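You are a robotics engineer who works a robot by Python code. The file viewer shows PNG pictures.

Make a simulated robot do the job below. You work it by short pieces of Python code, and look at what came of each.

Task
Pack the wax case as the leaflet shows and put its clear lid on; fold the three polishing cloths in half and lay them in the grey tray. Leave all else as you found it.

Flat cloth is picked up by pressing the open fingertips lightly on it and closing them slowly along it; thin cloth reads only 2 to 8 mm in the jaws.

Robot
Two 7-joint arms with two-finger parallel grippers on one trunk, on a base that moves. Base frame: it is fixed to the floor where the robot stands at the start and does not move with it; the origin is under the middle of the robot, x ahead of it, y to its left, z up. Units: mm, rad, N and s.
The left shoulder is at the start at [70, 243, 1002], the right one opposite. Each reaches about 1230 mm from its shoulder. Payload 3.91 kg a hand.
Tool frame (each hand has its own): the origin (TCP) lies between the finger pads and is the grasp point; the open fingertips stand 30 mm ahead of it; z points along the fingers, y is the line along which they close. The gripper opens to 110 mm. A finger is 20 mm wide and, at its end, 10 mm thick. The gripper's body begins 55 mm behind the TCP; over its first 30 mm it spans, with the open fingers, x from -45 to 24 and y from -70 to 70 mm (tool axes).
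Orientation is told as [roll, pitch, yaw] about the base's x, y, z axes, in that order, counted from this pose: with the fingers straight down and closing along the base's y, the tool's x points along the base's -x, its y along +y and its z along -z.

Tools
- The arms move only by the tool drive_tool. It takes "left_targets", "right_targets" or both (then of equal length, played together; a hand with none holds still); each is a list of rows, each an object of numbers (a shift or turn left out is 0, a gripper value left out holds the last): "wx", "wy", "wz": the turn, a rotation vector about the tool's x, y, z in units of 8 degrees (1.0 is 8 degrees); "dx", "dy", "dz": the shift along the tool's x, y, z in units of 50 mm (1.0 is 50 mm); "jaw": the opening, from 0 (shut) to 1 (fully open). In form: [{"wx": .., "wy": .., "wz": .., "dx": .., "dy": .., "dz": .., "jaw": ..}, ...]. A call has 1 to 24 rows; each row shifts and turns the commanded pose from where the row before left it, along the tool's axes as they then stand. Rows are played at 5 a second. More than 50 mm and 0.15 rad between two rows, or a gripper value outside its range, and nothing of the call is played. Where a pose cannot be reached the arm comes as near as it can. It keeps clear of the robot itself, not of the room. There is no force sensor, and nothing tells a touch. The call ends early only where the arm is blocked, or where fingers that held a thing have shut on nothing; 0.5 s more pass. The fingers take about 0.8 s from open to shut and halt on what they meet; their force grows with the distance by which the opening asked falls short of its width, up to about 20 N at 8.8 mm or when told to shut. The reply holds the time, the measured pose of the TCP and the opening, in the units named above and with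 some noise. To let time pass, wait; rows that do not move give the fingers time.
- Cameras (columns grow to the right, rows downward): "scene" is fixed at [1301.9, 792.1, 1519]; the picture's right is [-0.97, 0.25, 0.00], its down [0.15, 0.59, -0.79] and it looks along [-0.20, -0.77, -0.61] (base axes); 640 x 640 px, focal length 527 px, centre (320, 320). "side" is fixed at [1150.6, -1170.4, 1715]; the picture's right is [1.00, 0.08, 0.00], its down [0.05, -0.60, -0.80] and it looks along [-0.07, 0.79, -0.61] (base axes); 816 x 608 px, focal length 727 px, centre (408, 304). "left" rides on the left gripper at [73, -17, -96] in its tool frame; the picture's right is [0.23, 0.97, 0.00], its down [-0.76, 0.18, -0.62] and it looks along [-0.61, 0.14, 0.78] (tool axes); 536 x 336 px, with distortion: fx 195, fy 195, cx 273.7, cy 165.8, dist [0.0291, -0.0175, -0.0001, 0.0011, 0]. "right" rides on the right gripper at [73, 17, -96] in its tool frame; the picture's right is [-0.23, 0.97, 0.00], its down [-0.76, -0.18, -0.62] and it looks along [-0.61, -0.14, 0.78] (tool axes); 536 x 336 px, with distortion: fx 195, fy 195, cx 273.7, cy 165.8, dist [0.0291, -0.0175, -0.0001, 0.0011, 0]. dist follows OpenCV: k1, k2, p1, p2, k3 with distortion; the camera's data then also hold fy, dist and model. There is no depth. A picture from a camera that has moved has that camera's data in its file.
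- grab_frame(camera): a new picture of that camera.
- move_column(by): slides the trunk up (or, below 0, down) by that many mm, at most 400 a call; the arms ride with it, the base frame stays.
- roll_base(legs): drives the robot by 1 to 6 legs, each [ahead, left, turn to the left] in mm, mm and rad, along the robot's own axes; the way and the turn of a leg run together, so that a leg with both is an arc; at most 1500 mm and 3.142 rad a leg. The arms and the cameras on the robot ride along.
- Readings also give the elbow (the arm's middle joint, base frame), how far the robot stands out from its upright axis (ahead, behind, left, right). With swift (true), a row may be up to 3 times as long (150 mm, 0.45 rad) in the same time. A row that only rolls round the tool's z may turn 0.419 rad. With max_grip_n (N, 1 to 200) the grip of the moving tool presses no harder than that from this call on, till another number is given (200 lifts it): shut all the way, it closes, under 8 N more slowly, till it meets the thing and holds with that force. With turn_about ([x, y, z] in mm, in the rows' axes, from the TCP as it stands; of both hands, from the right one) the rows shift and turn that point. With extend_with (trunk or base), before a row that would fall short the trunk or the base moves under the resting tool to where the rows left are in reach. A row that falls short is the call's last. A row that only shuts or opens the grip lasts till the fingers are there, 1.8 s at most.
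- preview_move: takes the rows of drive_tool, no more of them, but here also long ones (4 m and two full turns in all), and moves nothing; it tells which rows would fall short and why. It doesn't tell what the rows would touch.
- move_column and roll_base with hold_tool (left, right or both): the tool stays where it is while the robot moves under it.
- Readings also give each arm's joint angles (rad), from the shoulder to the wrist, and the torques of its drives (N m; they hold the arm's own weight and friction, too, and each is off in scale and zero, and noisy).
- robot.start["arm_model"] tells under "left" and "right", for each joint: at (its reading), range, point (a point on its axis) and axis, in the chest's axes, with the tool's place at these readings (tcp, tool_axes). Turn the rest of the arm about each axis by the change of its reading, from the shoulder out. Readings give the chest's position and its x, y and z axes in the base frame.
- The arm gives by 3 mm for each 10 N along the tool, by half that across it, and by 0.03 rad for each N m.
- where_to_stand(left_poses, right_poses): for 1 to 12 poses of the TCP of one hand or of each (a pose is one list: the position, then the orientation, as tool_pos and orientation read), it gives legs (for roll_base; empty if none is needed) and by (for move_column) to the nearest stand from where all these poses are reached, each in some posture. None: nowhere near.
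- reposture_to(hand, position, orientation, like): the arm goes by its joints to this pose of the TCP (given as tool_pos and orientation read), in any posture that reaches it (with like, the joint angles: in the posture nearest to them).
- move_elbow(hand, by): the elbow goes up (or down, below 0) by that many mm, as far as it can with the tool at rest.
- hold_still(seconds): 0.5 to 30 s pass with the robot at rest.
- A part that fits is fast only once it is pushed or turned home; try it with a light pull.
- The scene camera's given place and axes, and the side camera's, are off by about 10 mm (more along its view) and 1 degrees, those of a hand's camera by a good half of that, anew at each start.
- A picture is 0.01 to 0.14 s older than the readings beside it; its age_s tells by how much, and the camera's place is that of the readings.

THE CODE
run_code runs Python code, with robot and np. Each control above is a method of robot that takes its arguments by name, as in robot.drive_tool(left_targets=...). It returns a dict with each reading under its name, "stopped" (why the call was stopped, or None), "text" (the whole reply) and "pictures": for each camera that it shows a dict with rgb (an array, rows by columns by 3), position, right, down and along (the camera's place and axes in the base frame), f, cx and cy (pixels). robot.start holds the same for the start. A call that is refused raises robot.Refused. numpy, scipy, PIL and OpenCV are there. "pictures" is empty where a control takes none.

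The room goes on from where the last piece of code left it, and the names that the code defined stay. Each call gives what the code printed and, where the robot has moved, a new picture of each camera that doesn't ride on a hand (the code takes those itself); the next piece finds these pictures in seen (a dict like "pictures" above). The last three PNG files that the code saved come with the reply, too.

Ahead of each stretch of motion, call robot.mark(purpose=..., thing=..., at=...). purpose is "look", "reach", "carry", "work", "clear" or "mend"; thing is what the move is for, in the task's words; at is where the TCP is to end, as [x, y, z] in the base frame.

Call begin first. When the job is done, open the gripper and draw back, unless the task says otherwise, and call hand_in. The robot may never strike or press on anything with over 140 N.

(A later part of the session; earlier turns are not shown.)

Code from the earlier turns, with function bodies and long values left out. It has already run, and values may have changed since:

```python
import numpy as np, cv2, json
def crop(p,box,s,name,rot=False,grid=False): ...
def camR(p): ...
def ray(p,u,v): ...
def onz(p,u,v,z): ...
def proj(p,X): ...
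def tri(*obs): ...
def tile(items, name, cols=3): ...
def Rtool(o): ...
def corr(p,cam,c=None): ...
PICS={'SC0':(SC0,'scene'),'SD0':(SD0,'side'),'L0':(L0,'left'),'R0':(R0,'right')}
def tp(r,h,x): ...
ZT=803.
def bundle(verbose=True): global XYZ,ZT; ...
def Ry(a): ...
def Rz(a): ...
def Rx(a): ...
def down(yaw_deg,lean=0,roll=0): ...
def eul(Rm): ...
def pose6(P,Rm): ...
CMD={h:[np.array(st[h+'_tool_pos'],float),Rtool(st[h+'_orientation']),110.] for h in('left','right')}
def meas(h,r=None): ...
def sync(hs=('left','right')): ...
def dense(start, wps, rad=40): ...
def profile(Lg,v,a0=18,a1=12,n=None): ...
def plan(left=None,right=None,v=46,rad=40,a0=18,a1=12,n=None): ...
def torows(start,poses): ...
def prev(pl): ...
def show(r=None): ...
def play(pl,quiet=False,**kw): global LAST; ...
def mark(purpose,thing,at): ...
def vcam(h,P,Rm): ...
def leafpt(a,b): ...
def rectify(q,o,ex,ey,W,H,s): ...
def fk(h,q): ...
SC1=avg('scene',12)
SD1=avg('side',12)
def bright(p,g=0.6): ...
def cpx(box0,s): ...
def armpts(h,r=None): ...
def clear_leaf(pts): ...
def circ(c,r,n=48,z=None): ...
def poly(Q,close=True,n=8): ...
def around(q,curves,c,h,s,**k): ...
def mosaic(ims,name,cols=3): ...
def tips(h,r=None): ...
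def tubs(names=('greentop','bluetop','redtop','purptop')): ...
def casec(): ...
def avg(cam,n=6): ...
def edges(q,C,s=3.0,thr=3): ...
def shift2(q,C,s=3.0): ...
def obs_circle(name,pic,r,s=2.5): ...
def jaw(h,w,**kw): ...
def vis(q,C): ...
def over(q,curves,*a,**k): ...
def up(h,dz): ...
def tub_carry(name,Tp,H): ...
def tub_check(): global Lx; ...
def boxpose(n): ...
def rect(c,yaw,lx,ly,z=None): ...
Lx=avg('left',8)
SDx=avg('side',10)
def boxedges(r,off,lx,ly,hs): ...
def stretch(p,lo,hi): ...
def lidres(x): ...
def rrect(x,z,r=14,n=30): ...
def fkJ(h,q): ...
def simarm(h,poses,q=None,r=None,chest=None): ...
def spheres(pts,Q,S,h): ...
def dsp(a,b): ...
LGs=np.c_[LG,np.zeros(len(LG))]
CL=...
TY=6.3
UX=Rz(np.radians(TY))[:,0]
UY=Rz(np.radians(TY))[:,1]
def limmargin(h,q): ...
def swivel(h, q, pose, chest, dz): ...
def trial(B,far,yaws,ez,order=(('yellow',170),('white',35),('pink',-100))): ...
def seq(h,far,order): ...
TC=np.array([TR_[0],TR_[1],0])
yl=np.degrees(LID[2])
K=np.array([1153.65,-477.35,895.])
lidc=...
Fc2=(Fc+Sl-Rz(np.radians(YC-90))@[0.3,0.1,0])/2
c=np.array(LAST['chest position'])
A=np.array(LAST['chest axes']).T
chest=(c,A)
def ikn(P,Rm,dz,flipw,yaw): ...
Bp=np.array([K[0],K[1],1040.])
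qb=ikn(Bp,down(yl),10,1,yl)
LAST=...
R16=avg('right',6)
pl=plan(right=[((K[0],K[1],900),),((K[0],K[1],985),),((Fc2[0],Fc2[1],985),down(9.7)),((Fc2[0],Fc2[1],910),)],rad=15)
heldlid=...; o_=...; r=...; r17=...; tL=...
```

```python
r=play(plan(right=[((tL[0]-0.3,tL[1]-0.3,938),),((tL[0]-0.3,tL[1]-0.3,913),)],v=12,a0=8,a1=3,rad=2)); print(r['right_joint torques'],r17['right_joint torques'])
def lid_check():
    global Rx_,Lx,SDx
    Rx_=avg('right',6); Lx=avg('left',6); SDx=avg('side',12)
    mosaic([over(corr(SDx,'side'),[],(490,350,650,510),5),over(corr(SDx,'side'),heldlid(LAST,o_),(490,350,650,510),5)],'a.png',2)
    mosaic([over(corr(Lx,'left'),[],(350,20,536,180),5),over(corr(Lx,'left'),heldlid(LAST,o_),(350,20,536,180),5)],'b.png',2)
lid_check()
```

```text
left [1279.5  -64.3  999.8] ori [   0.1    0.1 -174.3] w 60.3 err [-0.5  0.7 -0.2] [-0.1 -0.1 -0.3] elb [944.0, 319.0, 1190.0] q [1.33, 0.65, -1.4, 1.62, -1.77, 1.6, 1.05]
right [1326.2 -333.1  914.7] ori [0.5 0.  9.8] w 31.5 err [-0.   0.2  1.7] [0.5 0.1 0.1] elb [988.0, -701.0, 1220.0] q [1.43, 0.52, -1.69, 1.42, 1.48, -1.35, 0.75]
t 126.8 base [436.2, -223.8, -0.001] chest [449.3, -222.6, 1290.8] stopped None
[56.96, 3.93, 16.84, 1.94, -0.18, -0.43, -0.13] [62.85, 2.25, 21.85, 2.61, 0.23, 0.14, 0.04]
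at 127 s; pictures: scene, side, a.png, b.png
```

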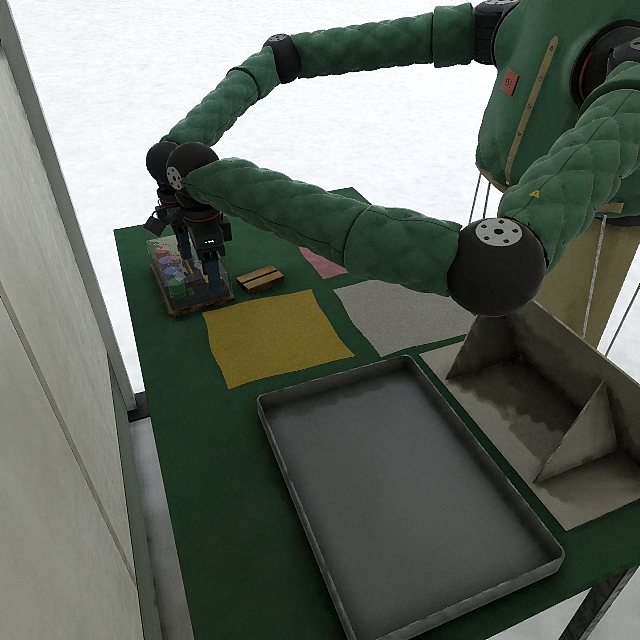

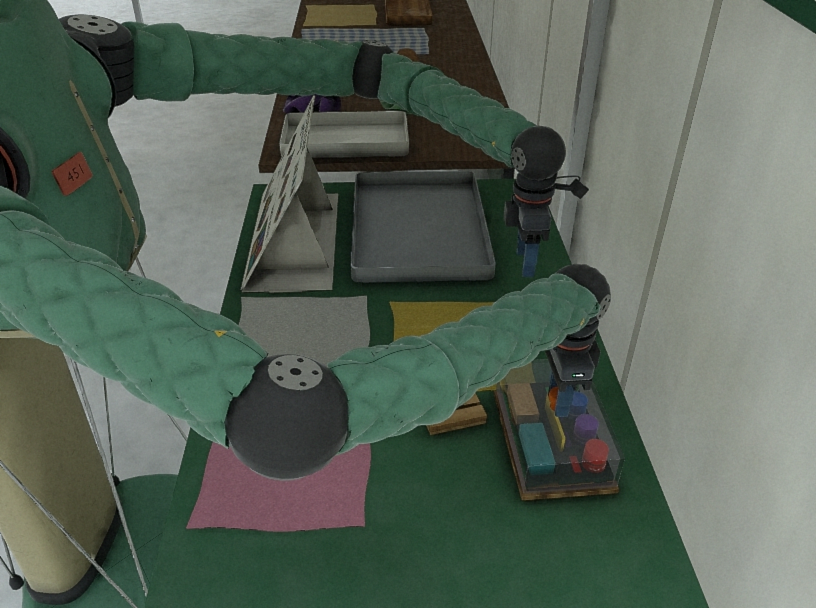

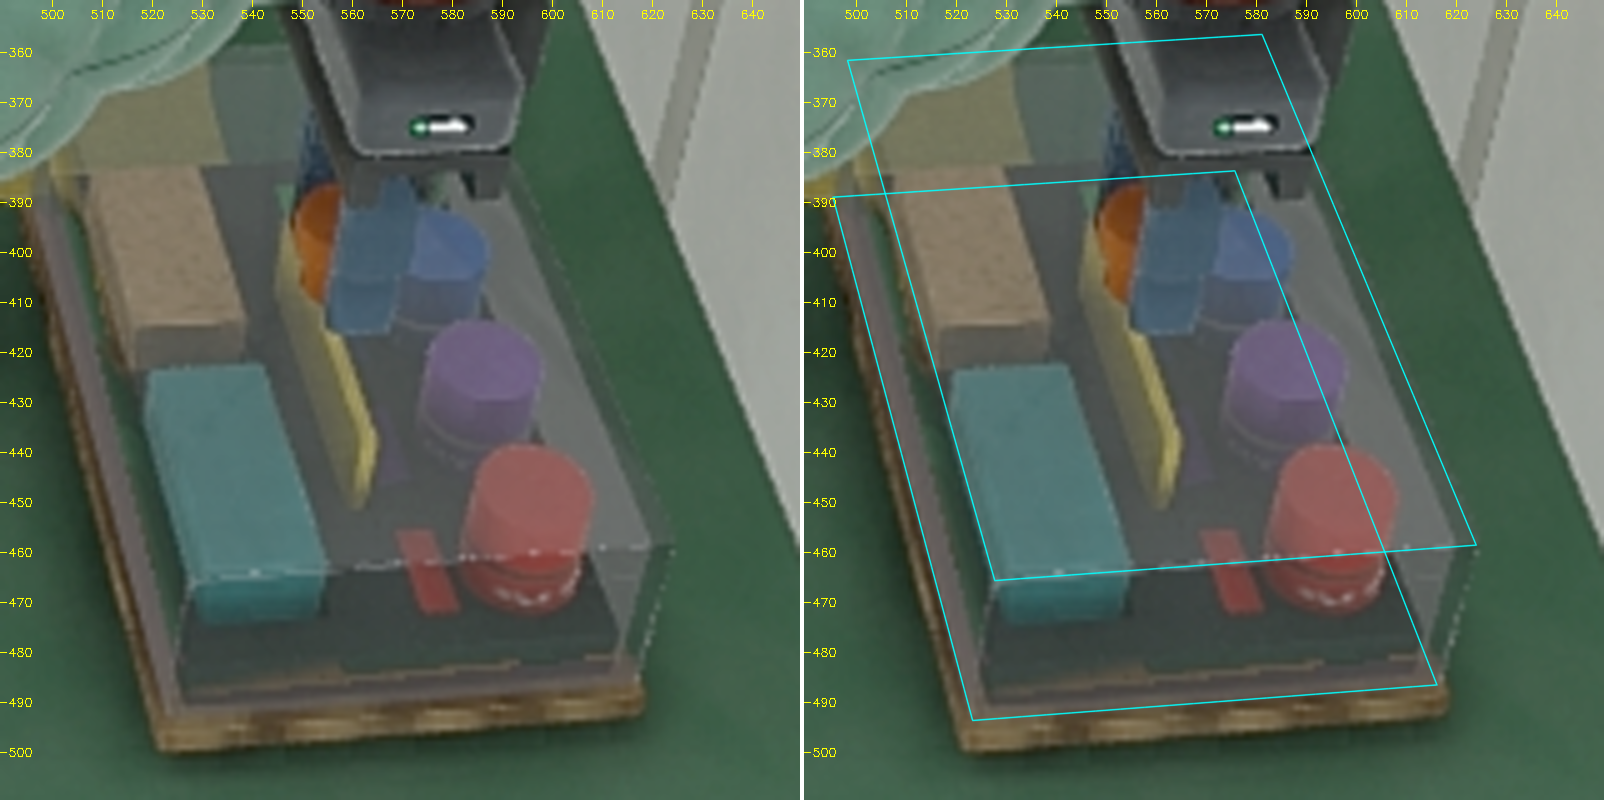

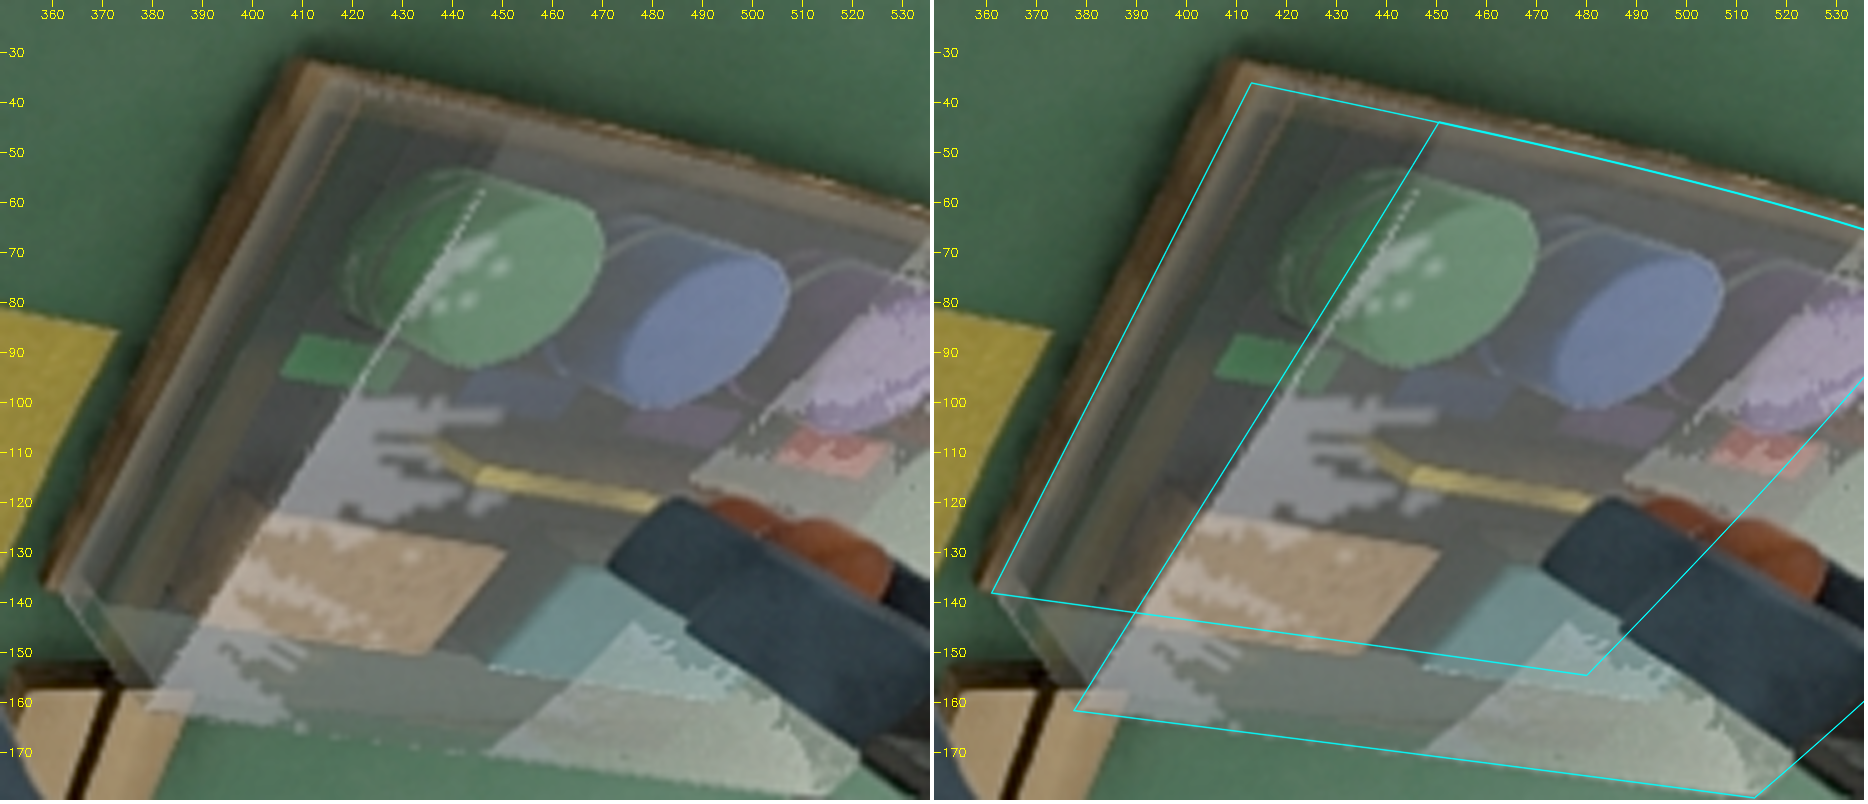

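```python
SDa,La,Ra=SDx,Lx,Rx_
mark('work','clear lid',[tL[0],tL[1],911])
r=play(plan(right=[(up('right',-7.5),)],v=3,a0=3,a1=3)); print(r['right_joint torques'])
lid_check()
def patchshift(p0,p1,box,scale=4):
    x0,y0,x1,y1=box
    f=lambda p:cv2.GaussianBlur(cv2.cvtColor(p['rgb'],cv2.COLOR_RGB2GRAY).astype(np.float32),(0,0),0.8)
    a,b=f(p0),f(p1); M=np.eye(2,3,dtype=np.float32); M[0,2]=x0; M[1,2]=y0
    try: cc,M=cv2.findTransformECC(a[y0:y1,x0:x1],b,M,cv2.MOTION_TRANSLATION,(3,100,1e-6),None,1)
    except Exception as e: return None
    return np.round([M[0,2]-x0,M[1,2]-y0,cc],2).tolist()
print('knob in side',patchshift(SDa,SDx,(544,384,557,412)),'finger',patchshift(SDa,SDx,(556,408,574,422)),'knob in hand',patchshift(Ra,Rx_,(250,172,285,192)))
mosaic([over(corr(p,'side'),[],(510,450,630,505),8) for p in(SDa,SDx)],'c.png',1)
```

```text
left [1279.   -63.8 1000.5] ori [   0.1    0.1 -174.3] w 60.3 err [-1.   1.2  0.5] [-0.1 -0.1 -0.3] elb [944.0, 319.0, 1190.0] q [1.33, 0.65, -1.4, 1.62, -1.77, 1.6, 1.04]
right [1326.5 -332.3  912.3] ori [0.  0.  9.8] w 31.5 err [0.3 1.  6.8] [0.  0.  0.1] elb [989.0, -698.0, 1219.0] q [1.43, 0.51, -1.7, 1.41, 1.47, -1.35, 0.75]
t 127.5 base [436.2, -223.8, -0.001] chest [448.4, -222.2, 1291.0] stopped None
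[48.62, 3.75, 11.8, 2.02, -0.01, -0.15, -0.01]
knob in side [-0.02, 0.73, 0.97] finger [-0.06, 0.74, 0.85] knob in hand [0.25, 0.08, 0.98]
at 128 s; pictures: scene, side, a.png, b.png, c.png
```

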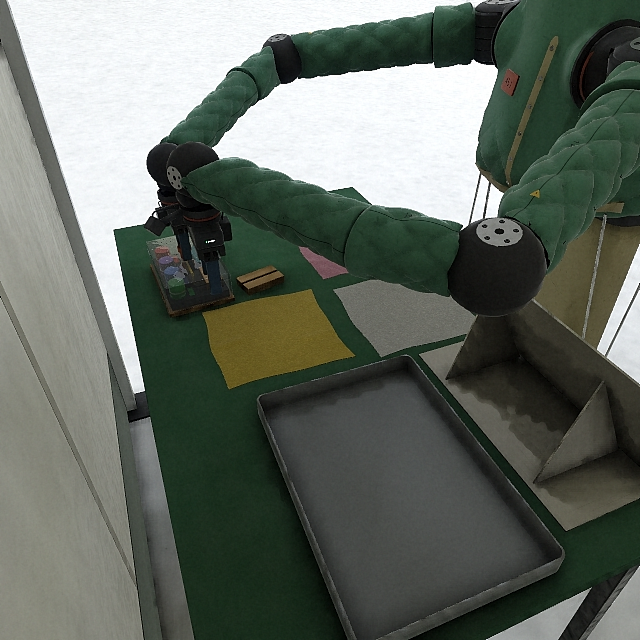

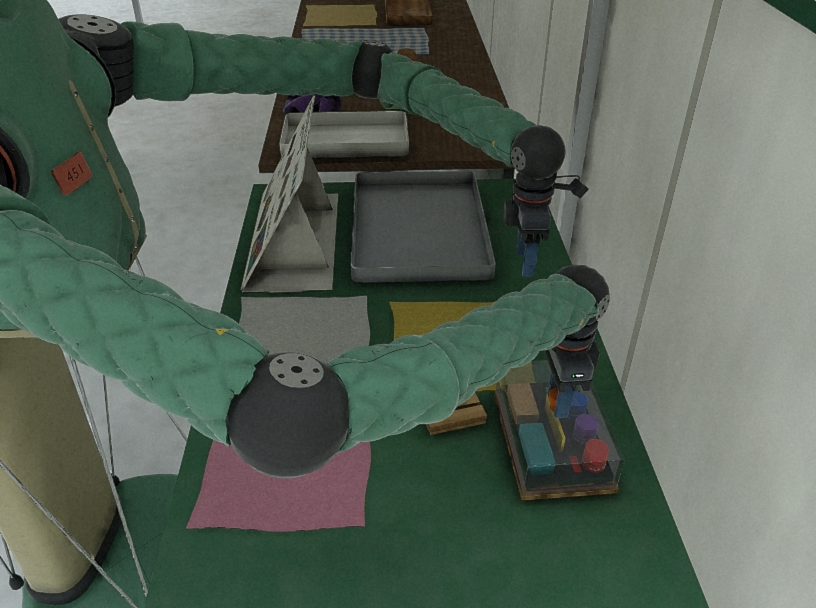

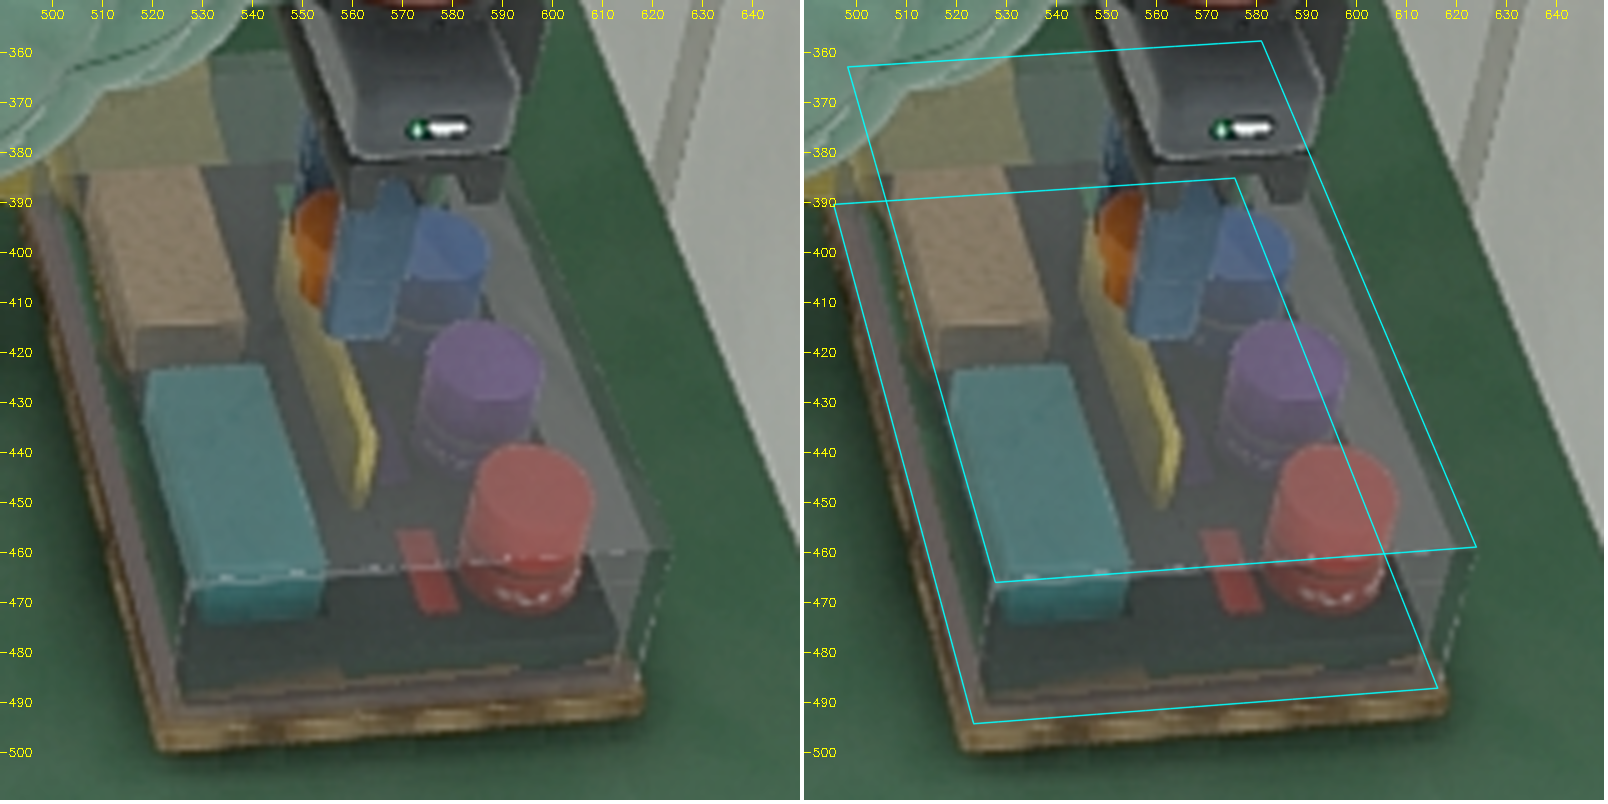

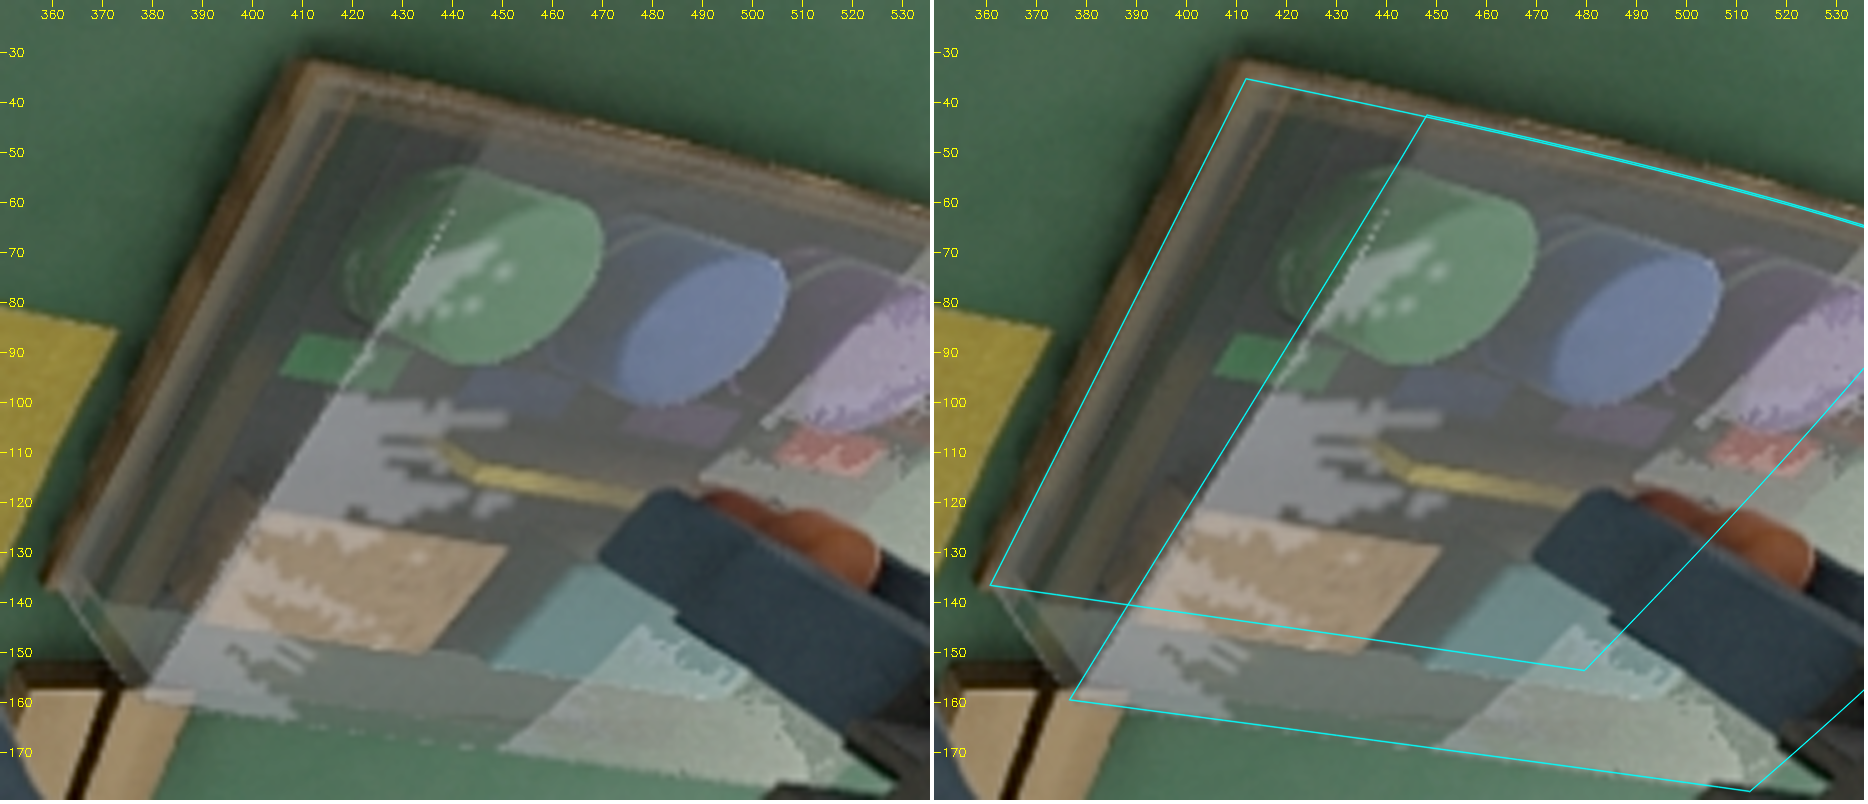

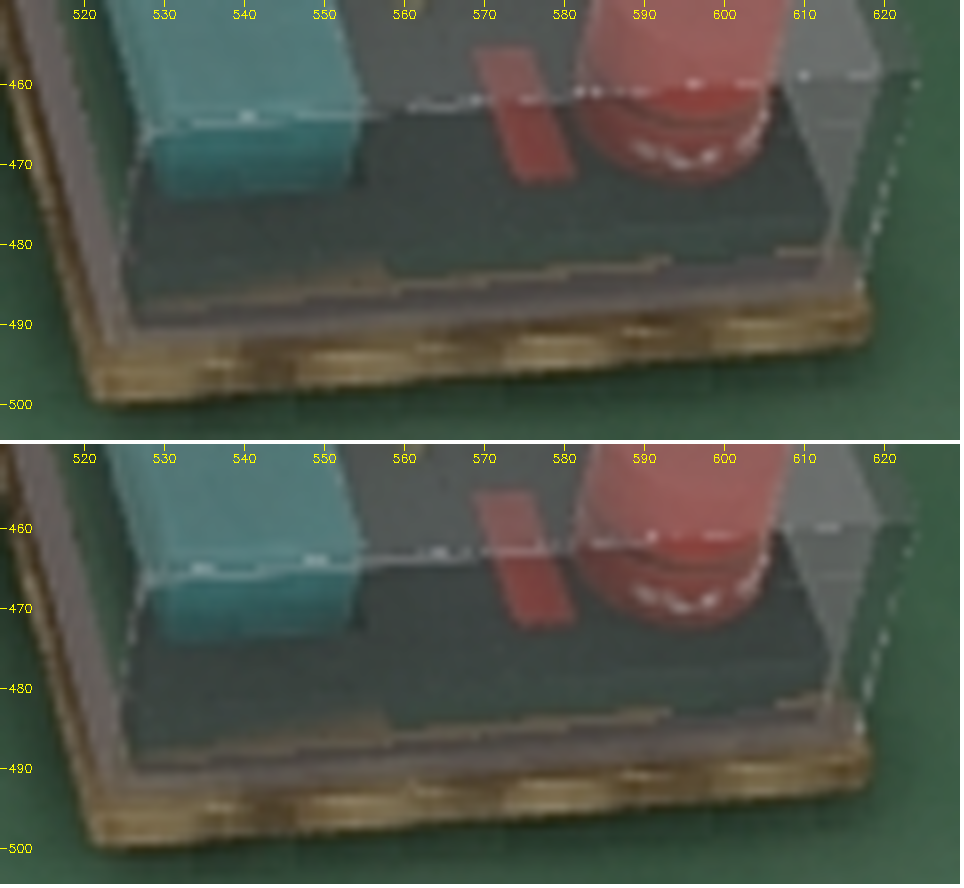

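```python
SDb,Lb,Rb=SDx,Lx,Rx_
r=play(plan(right=[(up('right',10),)],v=4,a0=4,a1=3)); print(r['right_joint torques'],CMD['right'][0])
Rx_=avg('right',6); Lx=avg('left',6); SDx=avg('side',12)
print('knob in side',patchshift(SDb,SDx,(544,384,557,412)),'board in side',patchshift(SDb,SDx,(515,493,545,504)),'red tub',patchshift(SDb,SDx,(580,434,612,456)),'knob in hand',patchshift(Rb,Rx_,(250,172,285,192)))
print('board in left',patchshift(Lb,Lx,(398,26,416,50)),'cloth corner in left',patchshift(Lb,Lx,(350,72,378,100)),'green in left',patchshift(Lb,Lx,(448,52,475,95)))
```

```text
left [1280.   -64.   999.7] ori [   0.1    0.  -174.3] w 60.3 err [ 0.   1.  -0.3] [-0.1 -0.  -0.3] elb [944.0, 320.0, 1190.0] q [1.33, 0.65, -1.4, 1.62, -1.77, 1.6, 1.05]
right [1326.5 -332.4  912.4] ori [0.  0.  9.8] w 31.5 err [ 0.3  0.9 -3.1] [0.  0.  0.1] elb [988.0, -700.0, 1219.0] q [1.43, 0.51, -1.69, 1.42, 1.47, -1.36, 0.75]
t 128.3 base [436.2, -223.8, -0.001] chest [450.6, -222.4, 1290.5] stopped None
[65.93, 5.53, 20.9, 2.17, 0.09, -0.85, 0.24] [1326.2 -333.3  915.5]
knob in side [-0.11, -0.02, 1.0] board in side [-0.0, 0.01, 1.0] red tub [0.02, -0.02, 1.0] knob in hand [-0.02, 0.06, 1.0]
board in left [-0.08, 0.49, 0.99] cloth corner in left [-0.16, 0.54, 1.0] green in left [0.02, 0.78, 1.0]
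at 128 s; pictures: scene, side
```

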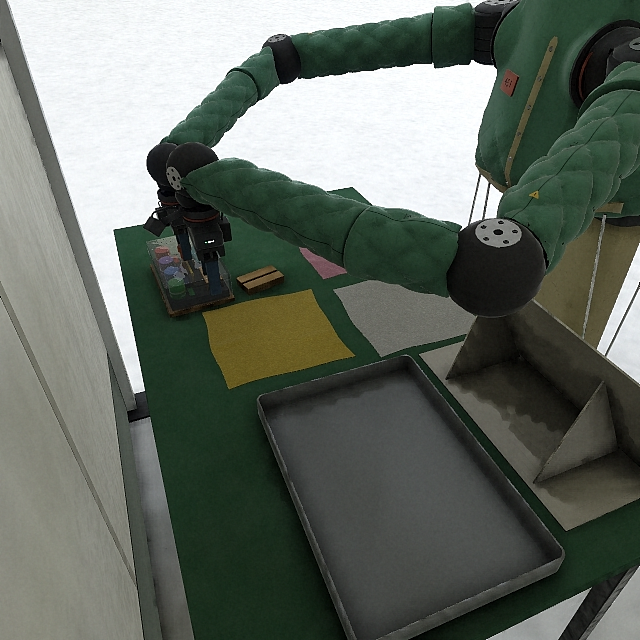

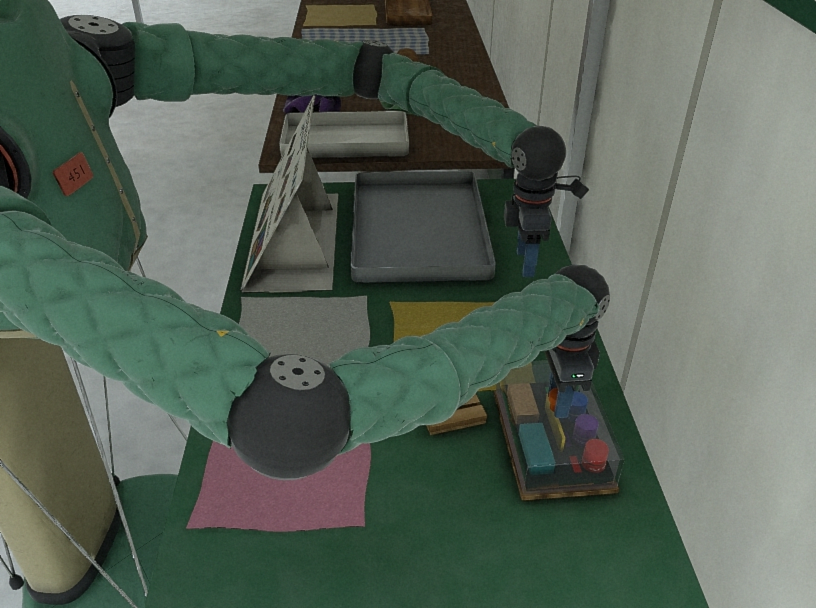

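```python
P=CMD['right'][0].copy()
r=play(plan(right=[((P[0],P[1],897.5),)],v=7,a0=6,a1=3)); print(r['right_joint torques'])
Rx_=avg('right',6); SDx=avg('side',12)
print('knob in side',patchshift(SDb,SDx,(544,384,557,412)),'board in side',patchshift(SDb,SDx,(515,493,545,504)),'knob in hand',patchshift(Rb,Rx_,(250,172,285,192)))
```

```text
left [1279.   -64.2 1000.1] ori [   0.1    0.1 -174.3] w 60.3 err [-1.   0.8  0.1] [-0.1 -0.1 -0.3] elb [945.0, 317.0, 1189.0] q [1.33, 0.65, -1.4, 1.61, -1.77, 1.6, 1.04]
right [1326.4 -332.4  910.4] ori [-0.1 -0.1  9.8] w 31.7 err [ 0.2  0.9 12.9] [-0.1 -0.1  0.1] elb [989.0, -697.0, 1215.0] q [1.42, 0.51, -1.69, 1.4, 1.46, -1.36, 0.74]
t 129.6 base [436.1, -223.8, -0.001] chest [445.7, -222.3, 1291.1] stopped None
[38.31, 3.81, 3.78, -0.48, -0.33, 0.29, -0.09]
knob in side [0.02, -0.04, 0.99] board in side [0.05, 0.02, 1.0] knob in hand [-0.72, 1.58, 0.98]
at 130 s; pictures: scene, side
```

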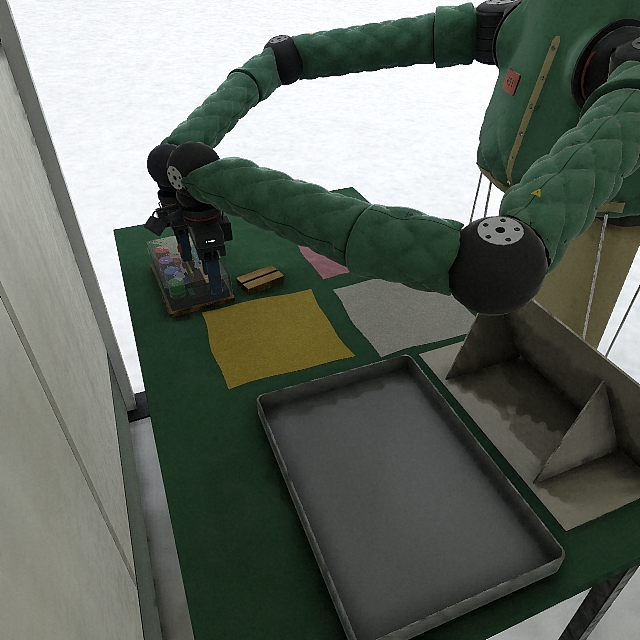

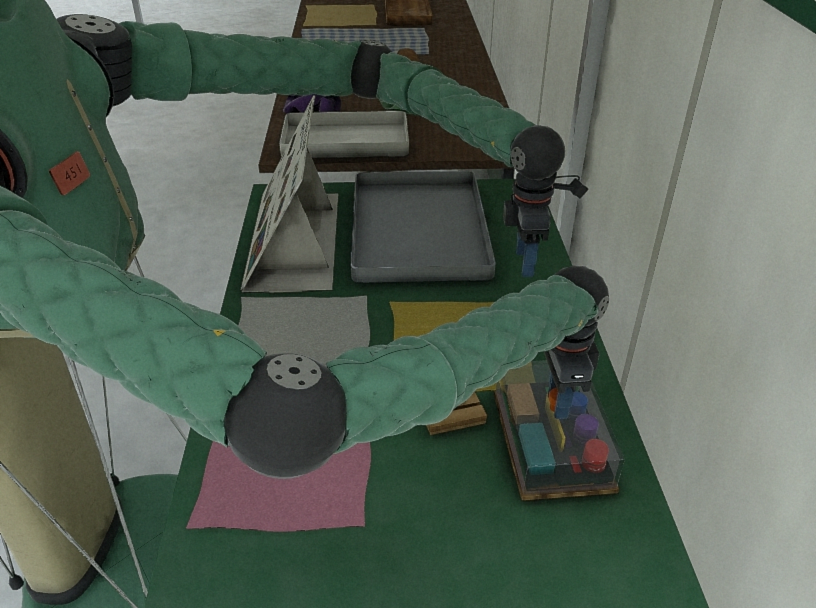

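```python
def topview(q,z,x0,x1,y0,y1,s):
    # table axes about the tray's centre: up = +UX, left = +UY
    o=TC+UX*x1+UY*y1+[0,0,z]
    return rectify(q,o,-UY,-UX,y1-y0,x1-x0,s)
def tv2t(r,c,x1,y1,s): return x1-r/s,y1-c/s
cSD=corr(SD1,'side'); cSC=corr(SC1,'scene')
ext=(-420,240,-880,-220); s=1.5
TV=topview(cSD,800.4,*ext,s); TVc=topview(cSC,800.4,*ext,s)
hsv=cv2.cvtColor(TV,cv2.COLOR_RGB2HSV).astype(int)
def toT(P): return np.array([(P-TC)@UX,(P-TC)@UY])
def fromT(x,y,z=0): return TC+UX*x+UY*y+[0,0,z]
OUT={}
vis_=TV.copy()
for n in CL:
    cc=toT(np.mean(CL[n],0)); r0,c0=int((ext[1]-cc[0])*s),int((ext[3]-cc[1])*s)
    col=TV[r0-20:r0+20,c0-20:c0+20].reshape(-1,3).mean(0); bg=TV[20:60,20:60].reshape(-1,3).mean(0)
    f=(TV.astype(float)-bg)@(col-bg)/((col-bg)@(col-bg))
    m=(cv2.GaussianBlur(f,(0,0),1)>0.5).astype(np.uint8); box=np.zeros_like(m); box[max(r0-218,0):r0+218,max(c0-212,0):c0+212]=1
    nl,lab=cv2.connectedComponents(m*box); m=(lab==lab[r0,c0])
    cnt=max(cv2.findContours(m.astype(np.uint8),cv2.RETR_EXTERNAL,cv2.CHAIN_APPROX_NONE)[0],key=len); cv2.drawContours(vis_,[cnt],-1,(0,255,255),1)
    print(n,'centre',cc,'corners',[toT(p).round(1).tolist() for p in CL[n]])
    for dx in(-122,-105,-60,0,60,105,120):
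        row=np.where(m[int(r0-dx*s)])[0]
        if len(row): print('  x %.0f: y %.1f .. %.1f mid %.1f w %.1f'%(cc[0]+dx,ext[3]-row.max()/s,ext[3]-row.min()/s,ext[3]-(row.max()+row.min())/2/s,(row.max()-row.min())/s))
    colm=np.where(m[:,c0])[0]; print('  mid line x %.1f .. %.1f'%(ext[1]-colm.max()/s,ext[1]-colm.min()/s))
mosaic([vis_,TVc],'a.png',2)
```

```text
pink centre [-247.9 -703.6] corners [[-379.7, -832.4], [-379.9, -571.6], [-116.0, -574.1], [-115.8, -836.4]]
  x -370: y -832.0 .. -572.7 mid -702.3 w 259.3
  x -353: y -830.7 .. -574.0 mid -702.3 w 256.7
  x -308: y -833.3 .. -574.7 mid -704.0 w 258.7
  x -248: y -841.3 .. -576.0 mid -708.7 w 265.3
  x -188: y -839.3 .. -580.7 mid -710.0 w 258.7
  x -143: y -836.0 .. -578.0 mid -707.0 w 258.0
  x -128: y -835.3 .. -576.0 mid -705.7 w 259.3
  mid line x -372.7 .. -108.7
white centre [-252.4 -394.2] corners [[-384.5, -522.8], [-384.4, -262.0], [-120.3, -265.1], [-120.6, -527.0]]
  x -374: y -523.3 .. -263.3 mid -393.3 w 260.0
  x -357: y -521.3 .. -264.7 mid -393.0 w 256.7
  x -312: y -525.3 .. -265.3 mid -395.3 w 260.0
  x -252: y -531.3 .. -266.7 mid -399.0 w 264.7
  x -192: y -530.0 .. -269.3 mid -399.7 w 260.7
  x -147: y -527.3 .. -269.3 mid -398.3 w 258.0
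  x -132: y -526.7 .. -266.7 mid -396.7 w 260.0
  mid line x -376.0 .. -112.7
yellow centre [  58.  -419.8] corners [[-74.1, -548.3], [-74.0, -287.6], [190.1, -291.3], [190.0, -552.0]]
  x -64: y -548.0 .. -288.7 mid -418.3 w 259.3
  x -47: y -548.7 .. -290.0 mid -419.3 w 258.7
  x -2: y -550.7 .. -292.0 mid -421.3 w 258.7
  x 58: y -560.0 .. -292.7 mid -426.3 w 267.3
  x 118: y -554.0 .. -296.7 mid -425.3 w 257.3
  x 163: y -541.3 .. -295.3 mid -418.3 w 246.0
  x 178: y -540.0 .. -294.0 mid -417.0 w 246.0
  mid line x -66.7 .. 197.3
at 130 s; pictures: a.png
```

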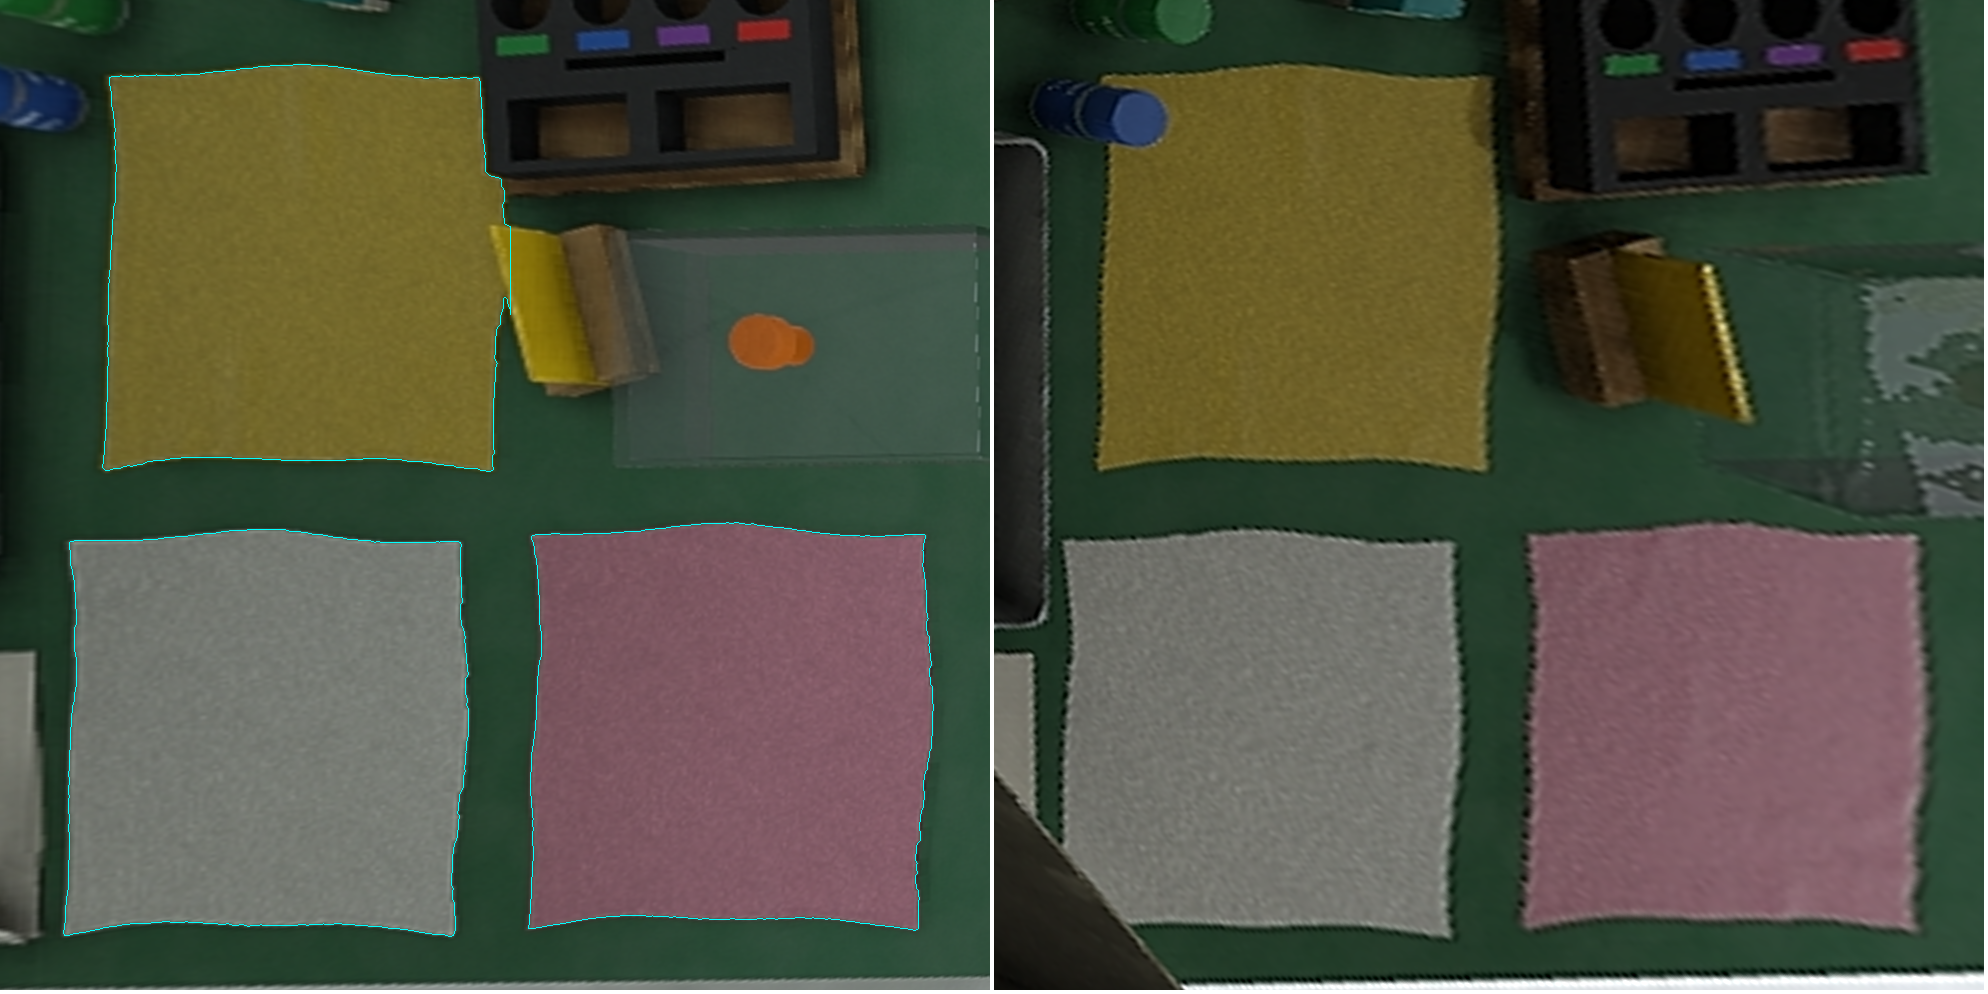

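```python
CC={n:toT(np.mean(CL[n],0)) for n in CL}
def grasp_pts(n):
    cx,cy=CC[n]; return dict(right=np.array([cx-101,cy+0.5]),left=np.array([cx+111,cy-3.0]))
RC=down(TY+180)
def seq2(h,order):
    sg=1 if h=='left' else -1; pts=[]
    for n,sy in order:
        g=grasp_pts(n)[h]
        pts+=[fromT(*g,880),fromT(*g,828),fromT(*g,970),fromT(sg*106+45,-330,1000),fromT(sg*106+25,-230,1000),fromT(sg*106,sy-120,960),fromT(sg*106,sy,835),fromT(sg*106,sy,920),fromT(sg*106+40,-250,920)]
    return pts[:-1]
ORDER=(('yellow',180),('pink',45),('white',-90))
def chest_of(B): A=Rz(np.radians(B[2])); return np.array([B[0],B[1],B[3]])+A@[10,0,0],A
def trial2(B,ez,order=ORDER,pr=True):
    B0=np.array([436.2,-223.8,0,1290.5]); O={}; hold={}
    for h in('left','right'):
        q=np.array(LAST[h+'_joint angles']); g=fromT(*grasp_pts('yellow')[h],1000 if h=='left' else 990)
        if h=='right':
            s=CMD[h][0]+[0,0,80]; q=simarm(h,[(s+(g-s)*t,down(9.7+(186.3-9.7)*t)) for t in np.linspace(0,1,16)],q,chest=chest_of(B0))[-1][0]
        else: g=CMD[h][0]
        O[h]=[]
        if ez.get(h) is not None: q=swivel(h,q,(g,RC),chest_of(B0),ez[h])
        for t in np.linspace(0,1,8):
            o=simarm(h,[(g,RC)],q,chest=chest_of(B0+(np.array(B)-B0)*t))[0]; q=o[0]; O[h].append(o)
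        pts=[g]+seq2(h,order)
        O[h]+=simarm(h,[(a+(b-a)*t,RC) for a,b in zip(pts,pts[1:]) for t in(0.25,0.5,0.75,1)],q,chest=chest_of(B))
    sl=[spheres(o[1],o[3],o[4],'left') for o in O['left']]; sr=[spheres(o[1],o[3],o[4],'right') for o in O['right']]
    d=np.array([[dsp(a,b),dsp(a,LGs),dsp(b,LGs)] for a,b in zip(sl,sr)])
    lm={h:np.min([limmargin(h,o[0]) for o in O[h]],0) for h in O}
    q4=min(o[0][3] for h in O for o in O[h])
    score=min(min(v.min() for v in lm.values())*300,d[:,0].min(),d[:,1:].min()-10,(q4-0.55)*200)
    if pr: print(B,list(ez.values()),'score %.0f'%score,'self/L/R',d.min(0).round(),(d.argmin(0)-8)//4,'lim',[(int(np.argmin(v))+1,round(float(v.min()),2)) for h,v in lm.items()],'q4 %.2f'%q4,'elbz',[int(O[h][7][1][3][2]-B[3]) for h in O])
    return score,O,d
res=[]
for bx in(290,320,350):
  for by in(0,40,80):
    for hd in(-10,-5,0):
      for z in(1290,1330):
        for el in(None,-40):
            B=(bx,by,hd,z); res.append((trial2(B,dict(left=el,right=None),pr=False)[0],B,el))
res.sort(key=lambda t:-t[0])
for sc,B,el in res[:8]: trial2(B,dict(left=el,right=None))
for sc,B,el in [x for x in res if x[2] is None and x[1][3]==1290][:4]: trial2(B,dict(left=el,right=None))
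```

```text
(320, 40, 0, 1330) [-40, None] score 8 self/L/R [15. 18. 21.] [ 7 10  6] lim [(2, 0.04), (4, 0.03)] q4 0.67 elbz [-76, -32]
(320, 80, -5, 1330) [-40, None] score 7 self/L/R [28. 20. 17.] [ 7 10  6] lim [(2, 0.06), (2, 0.04)] q4 0.71 elbz [-76, -33]
(350, 80, -5, 1330) [-40, None] score 2 self/L/R [34. 28. 28.] [ 7 10 18] lim [(2, 0.08), (4, 0.01)] q4 0.86 elbz [-75, -32]
(320, 80, -5, 1290) [-40, None] score -4 self/L/R [25.  6. 15.] [ 7 10  6] lim [(2, 0.08), (4, 0.03)] q4 0.78 elbz [-54, -15]
(320, 0, 0, 1290) [-40, None] score -5 self/L/R [2. 9. 8.] [ 7 10  6] lim [(2, 0.15), (2, -0.02)] q4 0.83 elbz [-54, -16]
(290, 40, 0, 1290) [-40, None] score -5 self/L/R [6. 5. 5.] [ 7 10  6] lim [(2, 0.04), (2, 0.06)] q4 0.54 elbz [-56, -16]
(350, 0, 0, 1330) [-40, None] score -5 self/L/R [11. 32. 25.] [ 7 10  6] lim [(2, 0.15), (2, -0.02)] q4 0.91 elbz [-75, -34]
(350, 40, 0, 1330) [-40, None] score -6 self/L/R [21. 23. 28.] [ 7 10 18] lim [(2, 0.07), (4, -0.02)] q4 0.84 elbz [-76, -31]
(350, 80, -5, 1290) [None, None] score -30 self/L/R [ 25. -20.  28.] [ 7 19 18] lim [(2, 0.11), (4, -0.03)] q4 0.93 elbz [-104, -14]
(350, 80, -10, 1290) [None, None] score -31 self/L/R [ 28. -21.  17.] [ 7 10  6] lim [(2, 0.22), (2, -0.03)] q4 1.03 elbz [-107, -17]
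(320, 80, -10, 1290) [None, None] score -32 self/L/R [ 22. -22.   3.] [ 7 19  6] lim [(2, 0.2), (2, -0.04)] q4 0.90 elbz [-102, -18]
(350, 40, -10, 1290) [None, None] score -35 self/L/R [ 18. -22.   8.] [ 7 10  6] lim [(2, 0.3), (2, -0.12)] q4 1.08 elbz [-108, -19]
at 130 s; pictures: none, as the robot has not moved
```

```python
def seq3(h,n,sy):
    sg=1 if h=='left' else -1; g=grasp_pts(n)[h]; xm=max(g[0]-sg*106,40)+sg*106
    return [fromT(*g,880),fromT(*g,828),fromT(*g,970),fromT(xm,-340,1000),fromT(sg*106+25,-230,1000),fromT(sg*106,sy-120,960),fromT(sg*106,sy,835),fromT(sg*106,sy,900)]
def trial3(B,n,sy,ez,pr=True):
    B0=np.array([436.2,-223.8,0,1290.5]); O={}
    for h in('left','right'):
        q=QS[(h,ez[h])]; g0=GS[h]; pts=seq3(h,n,sy)
        for t in np.linspace(0,1,8): q=simarm(h,[(g0+(pts[0]-g0)*t,RC)],q,chest=chest_of(B0+(np.array(B)-B0)*t))[0][0]
        O[h]=simarm(h,[(a+(b-a)*t,RC) for a,b in zip(pts,pts[1:]) for t in(0.33,0.67,1)],q,chest=chest_of(B))
    sl=[spheres(o[1],o[3],o[4],'left') for o in O['left']]; sr=[spheres(o[1],o[3],o[4],'right') for o in O['right']]
    d=np.array([[dsp(a,b),dsp(a,LGs),dsp(b,LGs)] for a,b in zip(sl,sr)])
    lm={h:np.min([limmargin(h,o[0]) for o in O[h]],0) for h in O}
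    q4=min(o[0][3] for h in O for o in O[h])
    score=min(min(v.min() for v in lm.values())*300,d[:,0].min(),d[:,1:].min()+10,(q4-0.55)*200)
    if pr: print(n,B,list(ez.values()),'score %.0f'%score,'self/L/R',d.min(0).round(),d.argmin(0)//3,'lim',[(int(np.argmin(v))+1,round(float(v.min()),2)) for h,v in lm.items()],'q4 %.2f'%q4)
    return score
B0=np.array([436.2,-223.8,0,1290.5]); QS={}; GS={}
for h in('left','right'):
    q=np.array(LAST[h+'_joint angles']); g=CMD[h][0]
    if h=='right':
        g=fromT(*grasp_pts('yellow')[h],990); s=CMD[h][0]+[0,0,80]; q=simarm(h,[(s+(g-s)*t,down(9.7+(186.3-9.7)*t)) for t in np.linspace(0,1,16)],q,chest=chest_of(B0))[-1][0]
    GS[h]=g; QS[(h,None)]=q
    for e in(-40,0,40): QS[(h,e)]=swivel(h,q,(g,RC),chest_of(B0),e)
RES={}
for n,sy in(('pink',-100),('white',35),('yellow',170)):
    res=[]
    for bx in(280,330,380,430):
      for by in(-220,-140,-60,20,100,180):
        for hd in(-10,0):
          for z in(1290,1350):
            for el in(None,0):
                B=(bx,by,hd,z); res.append((trial3(B,n,sy,dict(left=el,right=None),pr=False),B,el))
    RES[n]={(B,el):sc for sc,B,el in res}
    res.sort(key=lambda t:-t[0])
    for sc,B,el in res[:4]+[x for x in res if x[1][3]==1290][:3]: trial3(B,n,sy,dict(left=el,right=None))
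for names in(('pink','white'),('white','yellow'),('pink','white','yellow')):
    t=sorted(((min(RES[n][k] for n in names),k) for k in RES['pink']),key=lambda t:-t[0])[:3]; print(names,[(round(a),b) for a,b in t])
```

```text
pink (330, 20, -10, 1290) [0, None] score 54 self/L/R [57. 59. 44.] [0 0 5] lim [(2, 0.31), (4, 0.21)] q4 1.21
pink (330, 20, -10, 1350) [0, None] score 52 self/L/R [57. 83. 42.] [0 0 5] lim [(2, 0.29), (4, 0.25)] q4 1.13
pink (330, -60, -10, 1350) [0, None] score 50 self/L/R [57. 94. 40.] [0 0 5] lim [(2, 0.44), (2, 0.19)] q4 1.33
pink (380, 100, -10, 1290) [0, None] score 48 self/L/R [57. 60. 57.] [0 0 5] lim [(2, 0.16), (4, 0.2)] q4 1.09
pink (330, 20, -10, 1290) [0, None] score 54 self/L/R [57. 59. 44.] [0 0 5] lim [(2, 0.31), (4, 0.21)] q4 1.21
pink (380, 100, -10, 1290) [0, None] score 48 self/L/R [57. 60. 57.] [0 0 5] lim [(2, 0.16), (4, 0.2)] q4 1.09
pink (330, -60, -10, 1290) [0, None] score 46 self/L/R [57. 70. 43.] [0 0 5] lim [(2, 0.47), (4, 0.15)] q4 1.40
white (280, 20, 0, 1350) [0, None] score 35 self/L/R [35. 36. 27.] [6 0 5] lim [(2, 0.59), (4, 0.14)] q4 1.02
white (280, 100, 0, 1350) [0, None] score 33 self/L/R [50. 38. 35.] [6 0 5] lim [(2, 0.46), (4, 0.11)] q4 0.89
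white (330, -60, 0, 1350) [0, None] score 31 self/L/R [31. 46. 34.] [6 0 5] lim [(4, 0.59), (4, 0.1)] q4 1.17
white (280, 180, 0, 1350) [0, None] score 30 self/L/R [55. 35. 39.] [2 0 5] lim [(2, 0.29), (4, 0.11)] q4 0.70
white (280, 20, 0, 1290) [0, None] score 27 self/L/R [33. 36. 23.] [6 0 5] lim [(6, 0.6), (4, 0.09)] q4 1.05
white (330, 20, -10, 1290) [0, None] score 25 self/L/R [52. 67. 23.] [6 0 5] lim [(4, 0.54), (4, 0.08)] q4 1.32
white (280, 180, -10, 1290) [0, None] score 22 self/L/R [57. 54. 12.] [0 0 5] lim [(2, 0.59), (4, 0.15)] q4 0.99
yellow (430, 100, 0, 1350) [0, None] score 57 self/L/R [ 57. 120.  84.] [0 0 5] lim [(2, 0.4), (2, 0.2)] q4 1.02
yellow (430, 180, 0, 1290) [0, None] score 57 self/L/R [57. 83. 83.] [0 0 5] lim [(2, 0.28), (4, 0.3)] q4 0.92
yellow (430, 100, 0, 1290) [0, None] score 56 self/L/R [56. 91. 84.] [6 0 5] lim [(2, 0.43), (2, 0.2)] q4 1.10
yellow (430, 180, 0, 1350) [0, None] score 54 self/L/R [ 57. 111.  84.] [0 0 5] lim [(2, 0.24), (4, 0.34)] q4 0.82
yellow (430, 180, 0, 1290) [0, None] score 57 self/L/R [57. 83. 83.] [0 0 5] lim [(2, 0.28), (4, 0.3)] q4 0.92
yellow (430, 100, 0, 1290) [0, None] score 56 self/L/R [56. 91. 84.] [6 0 5] lim [(2, 0.43), (2, 0.2)] q4 1.10
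yellow (380, 180, -10, 1290) [0, None] score 53 self/L/R [57. 84. 53.] [0 0 5] lim [(2, 0.47), (2, 0.18)] q4 0.93
('pink', 'white') [(31, ((330, -60, 0, 1350), 0)), (29, ((330, 100, -10, 1350), 0)), (29, ((330, 20, -10, 1350), 0))]
('white', 'yellow') [(15, ((330, 180, -10, 1290), 0)), (10, ((330, 20, 0, 1350), 0)), (7, ((330, 20, 0, 1350), None))]
('pink', 'white', 'yellow') [(10, ((330, 20, 0, 1350), 0)), (5, ((330, 100, -10, 1290), 0)), (2, ((380, 100, -10, 1350), None))]
at 130 s; pictures: none, as the robot has not moved
```

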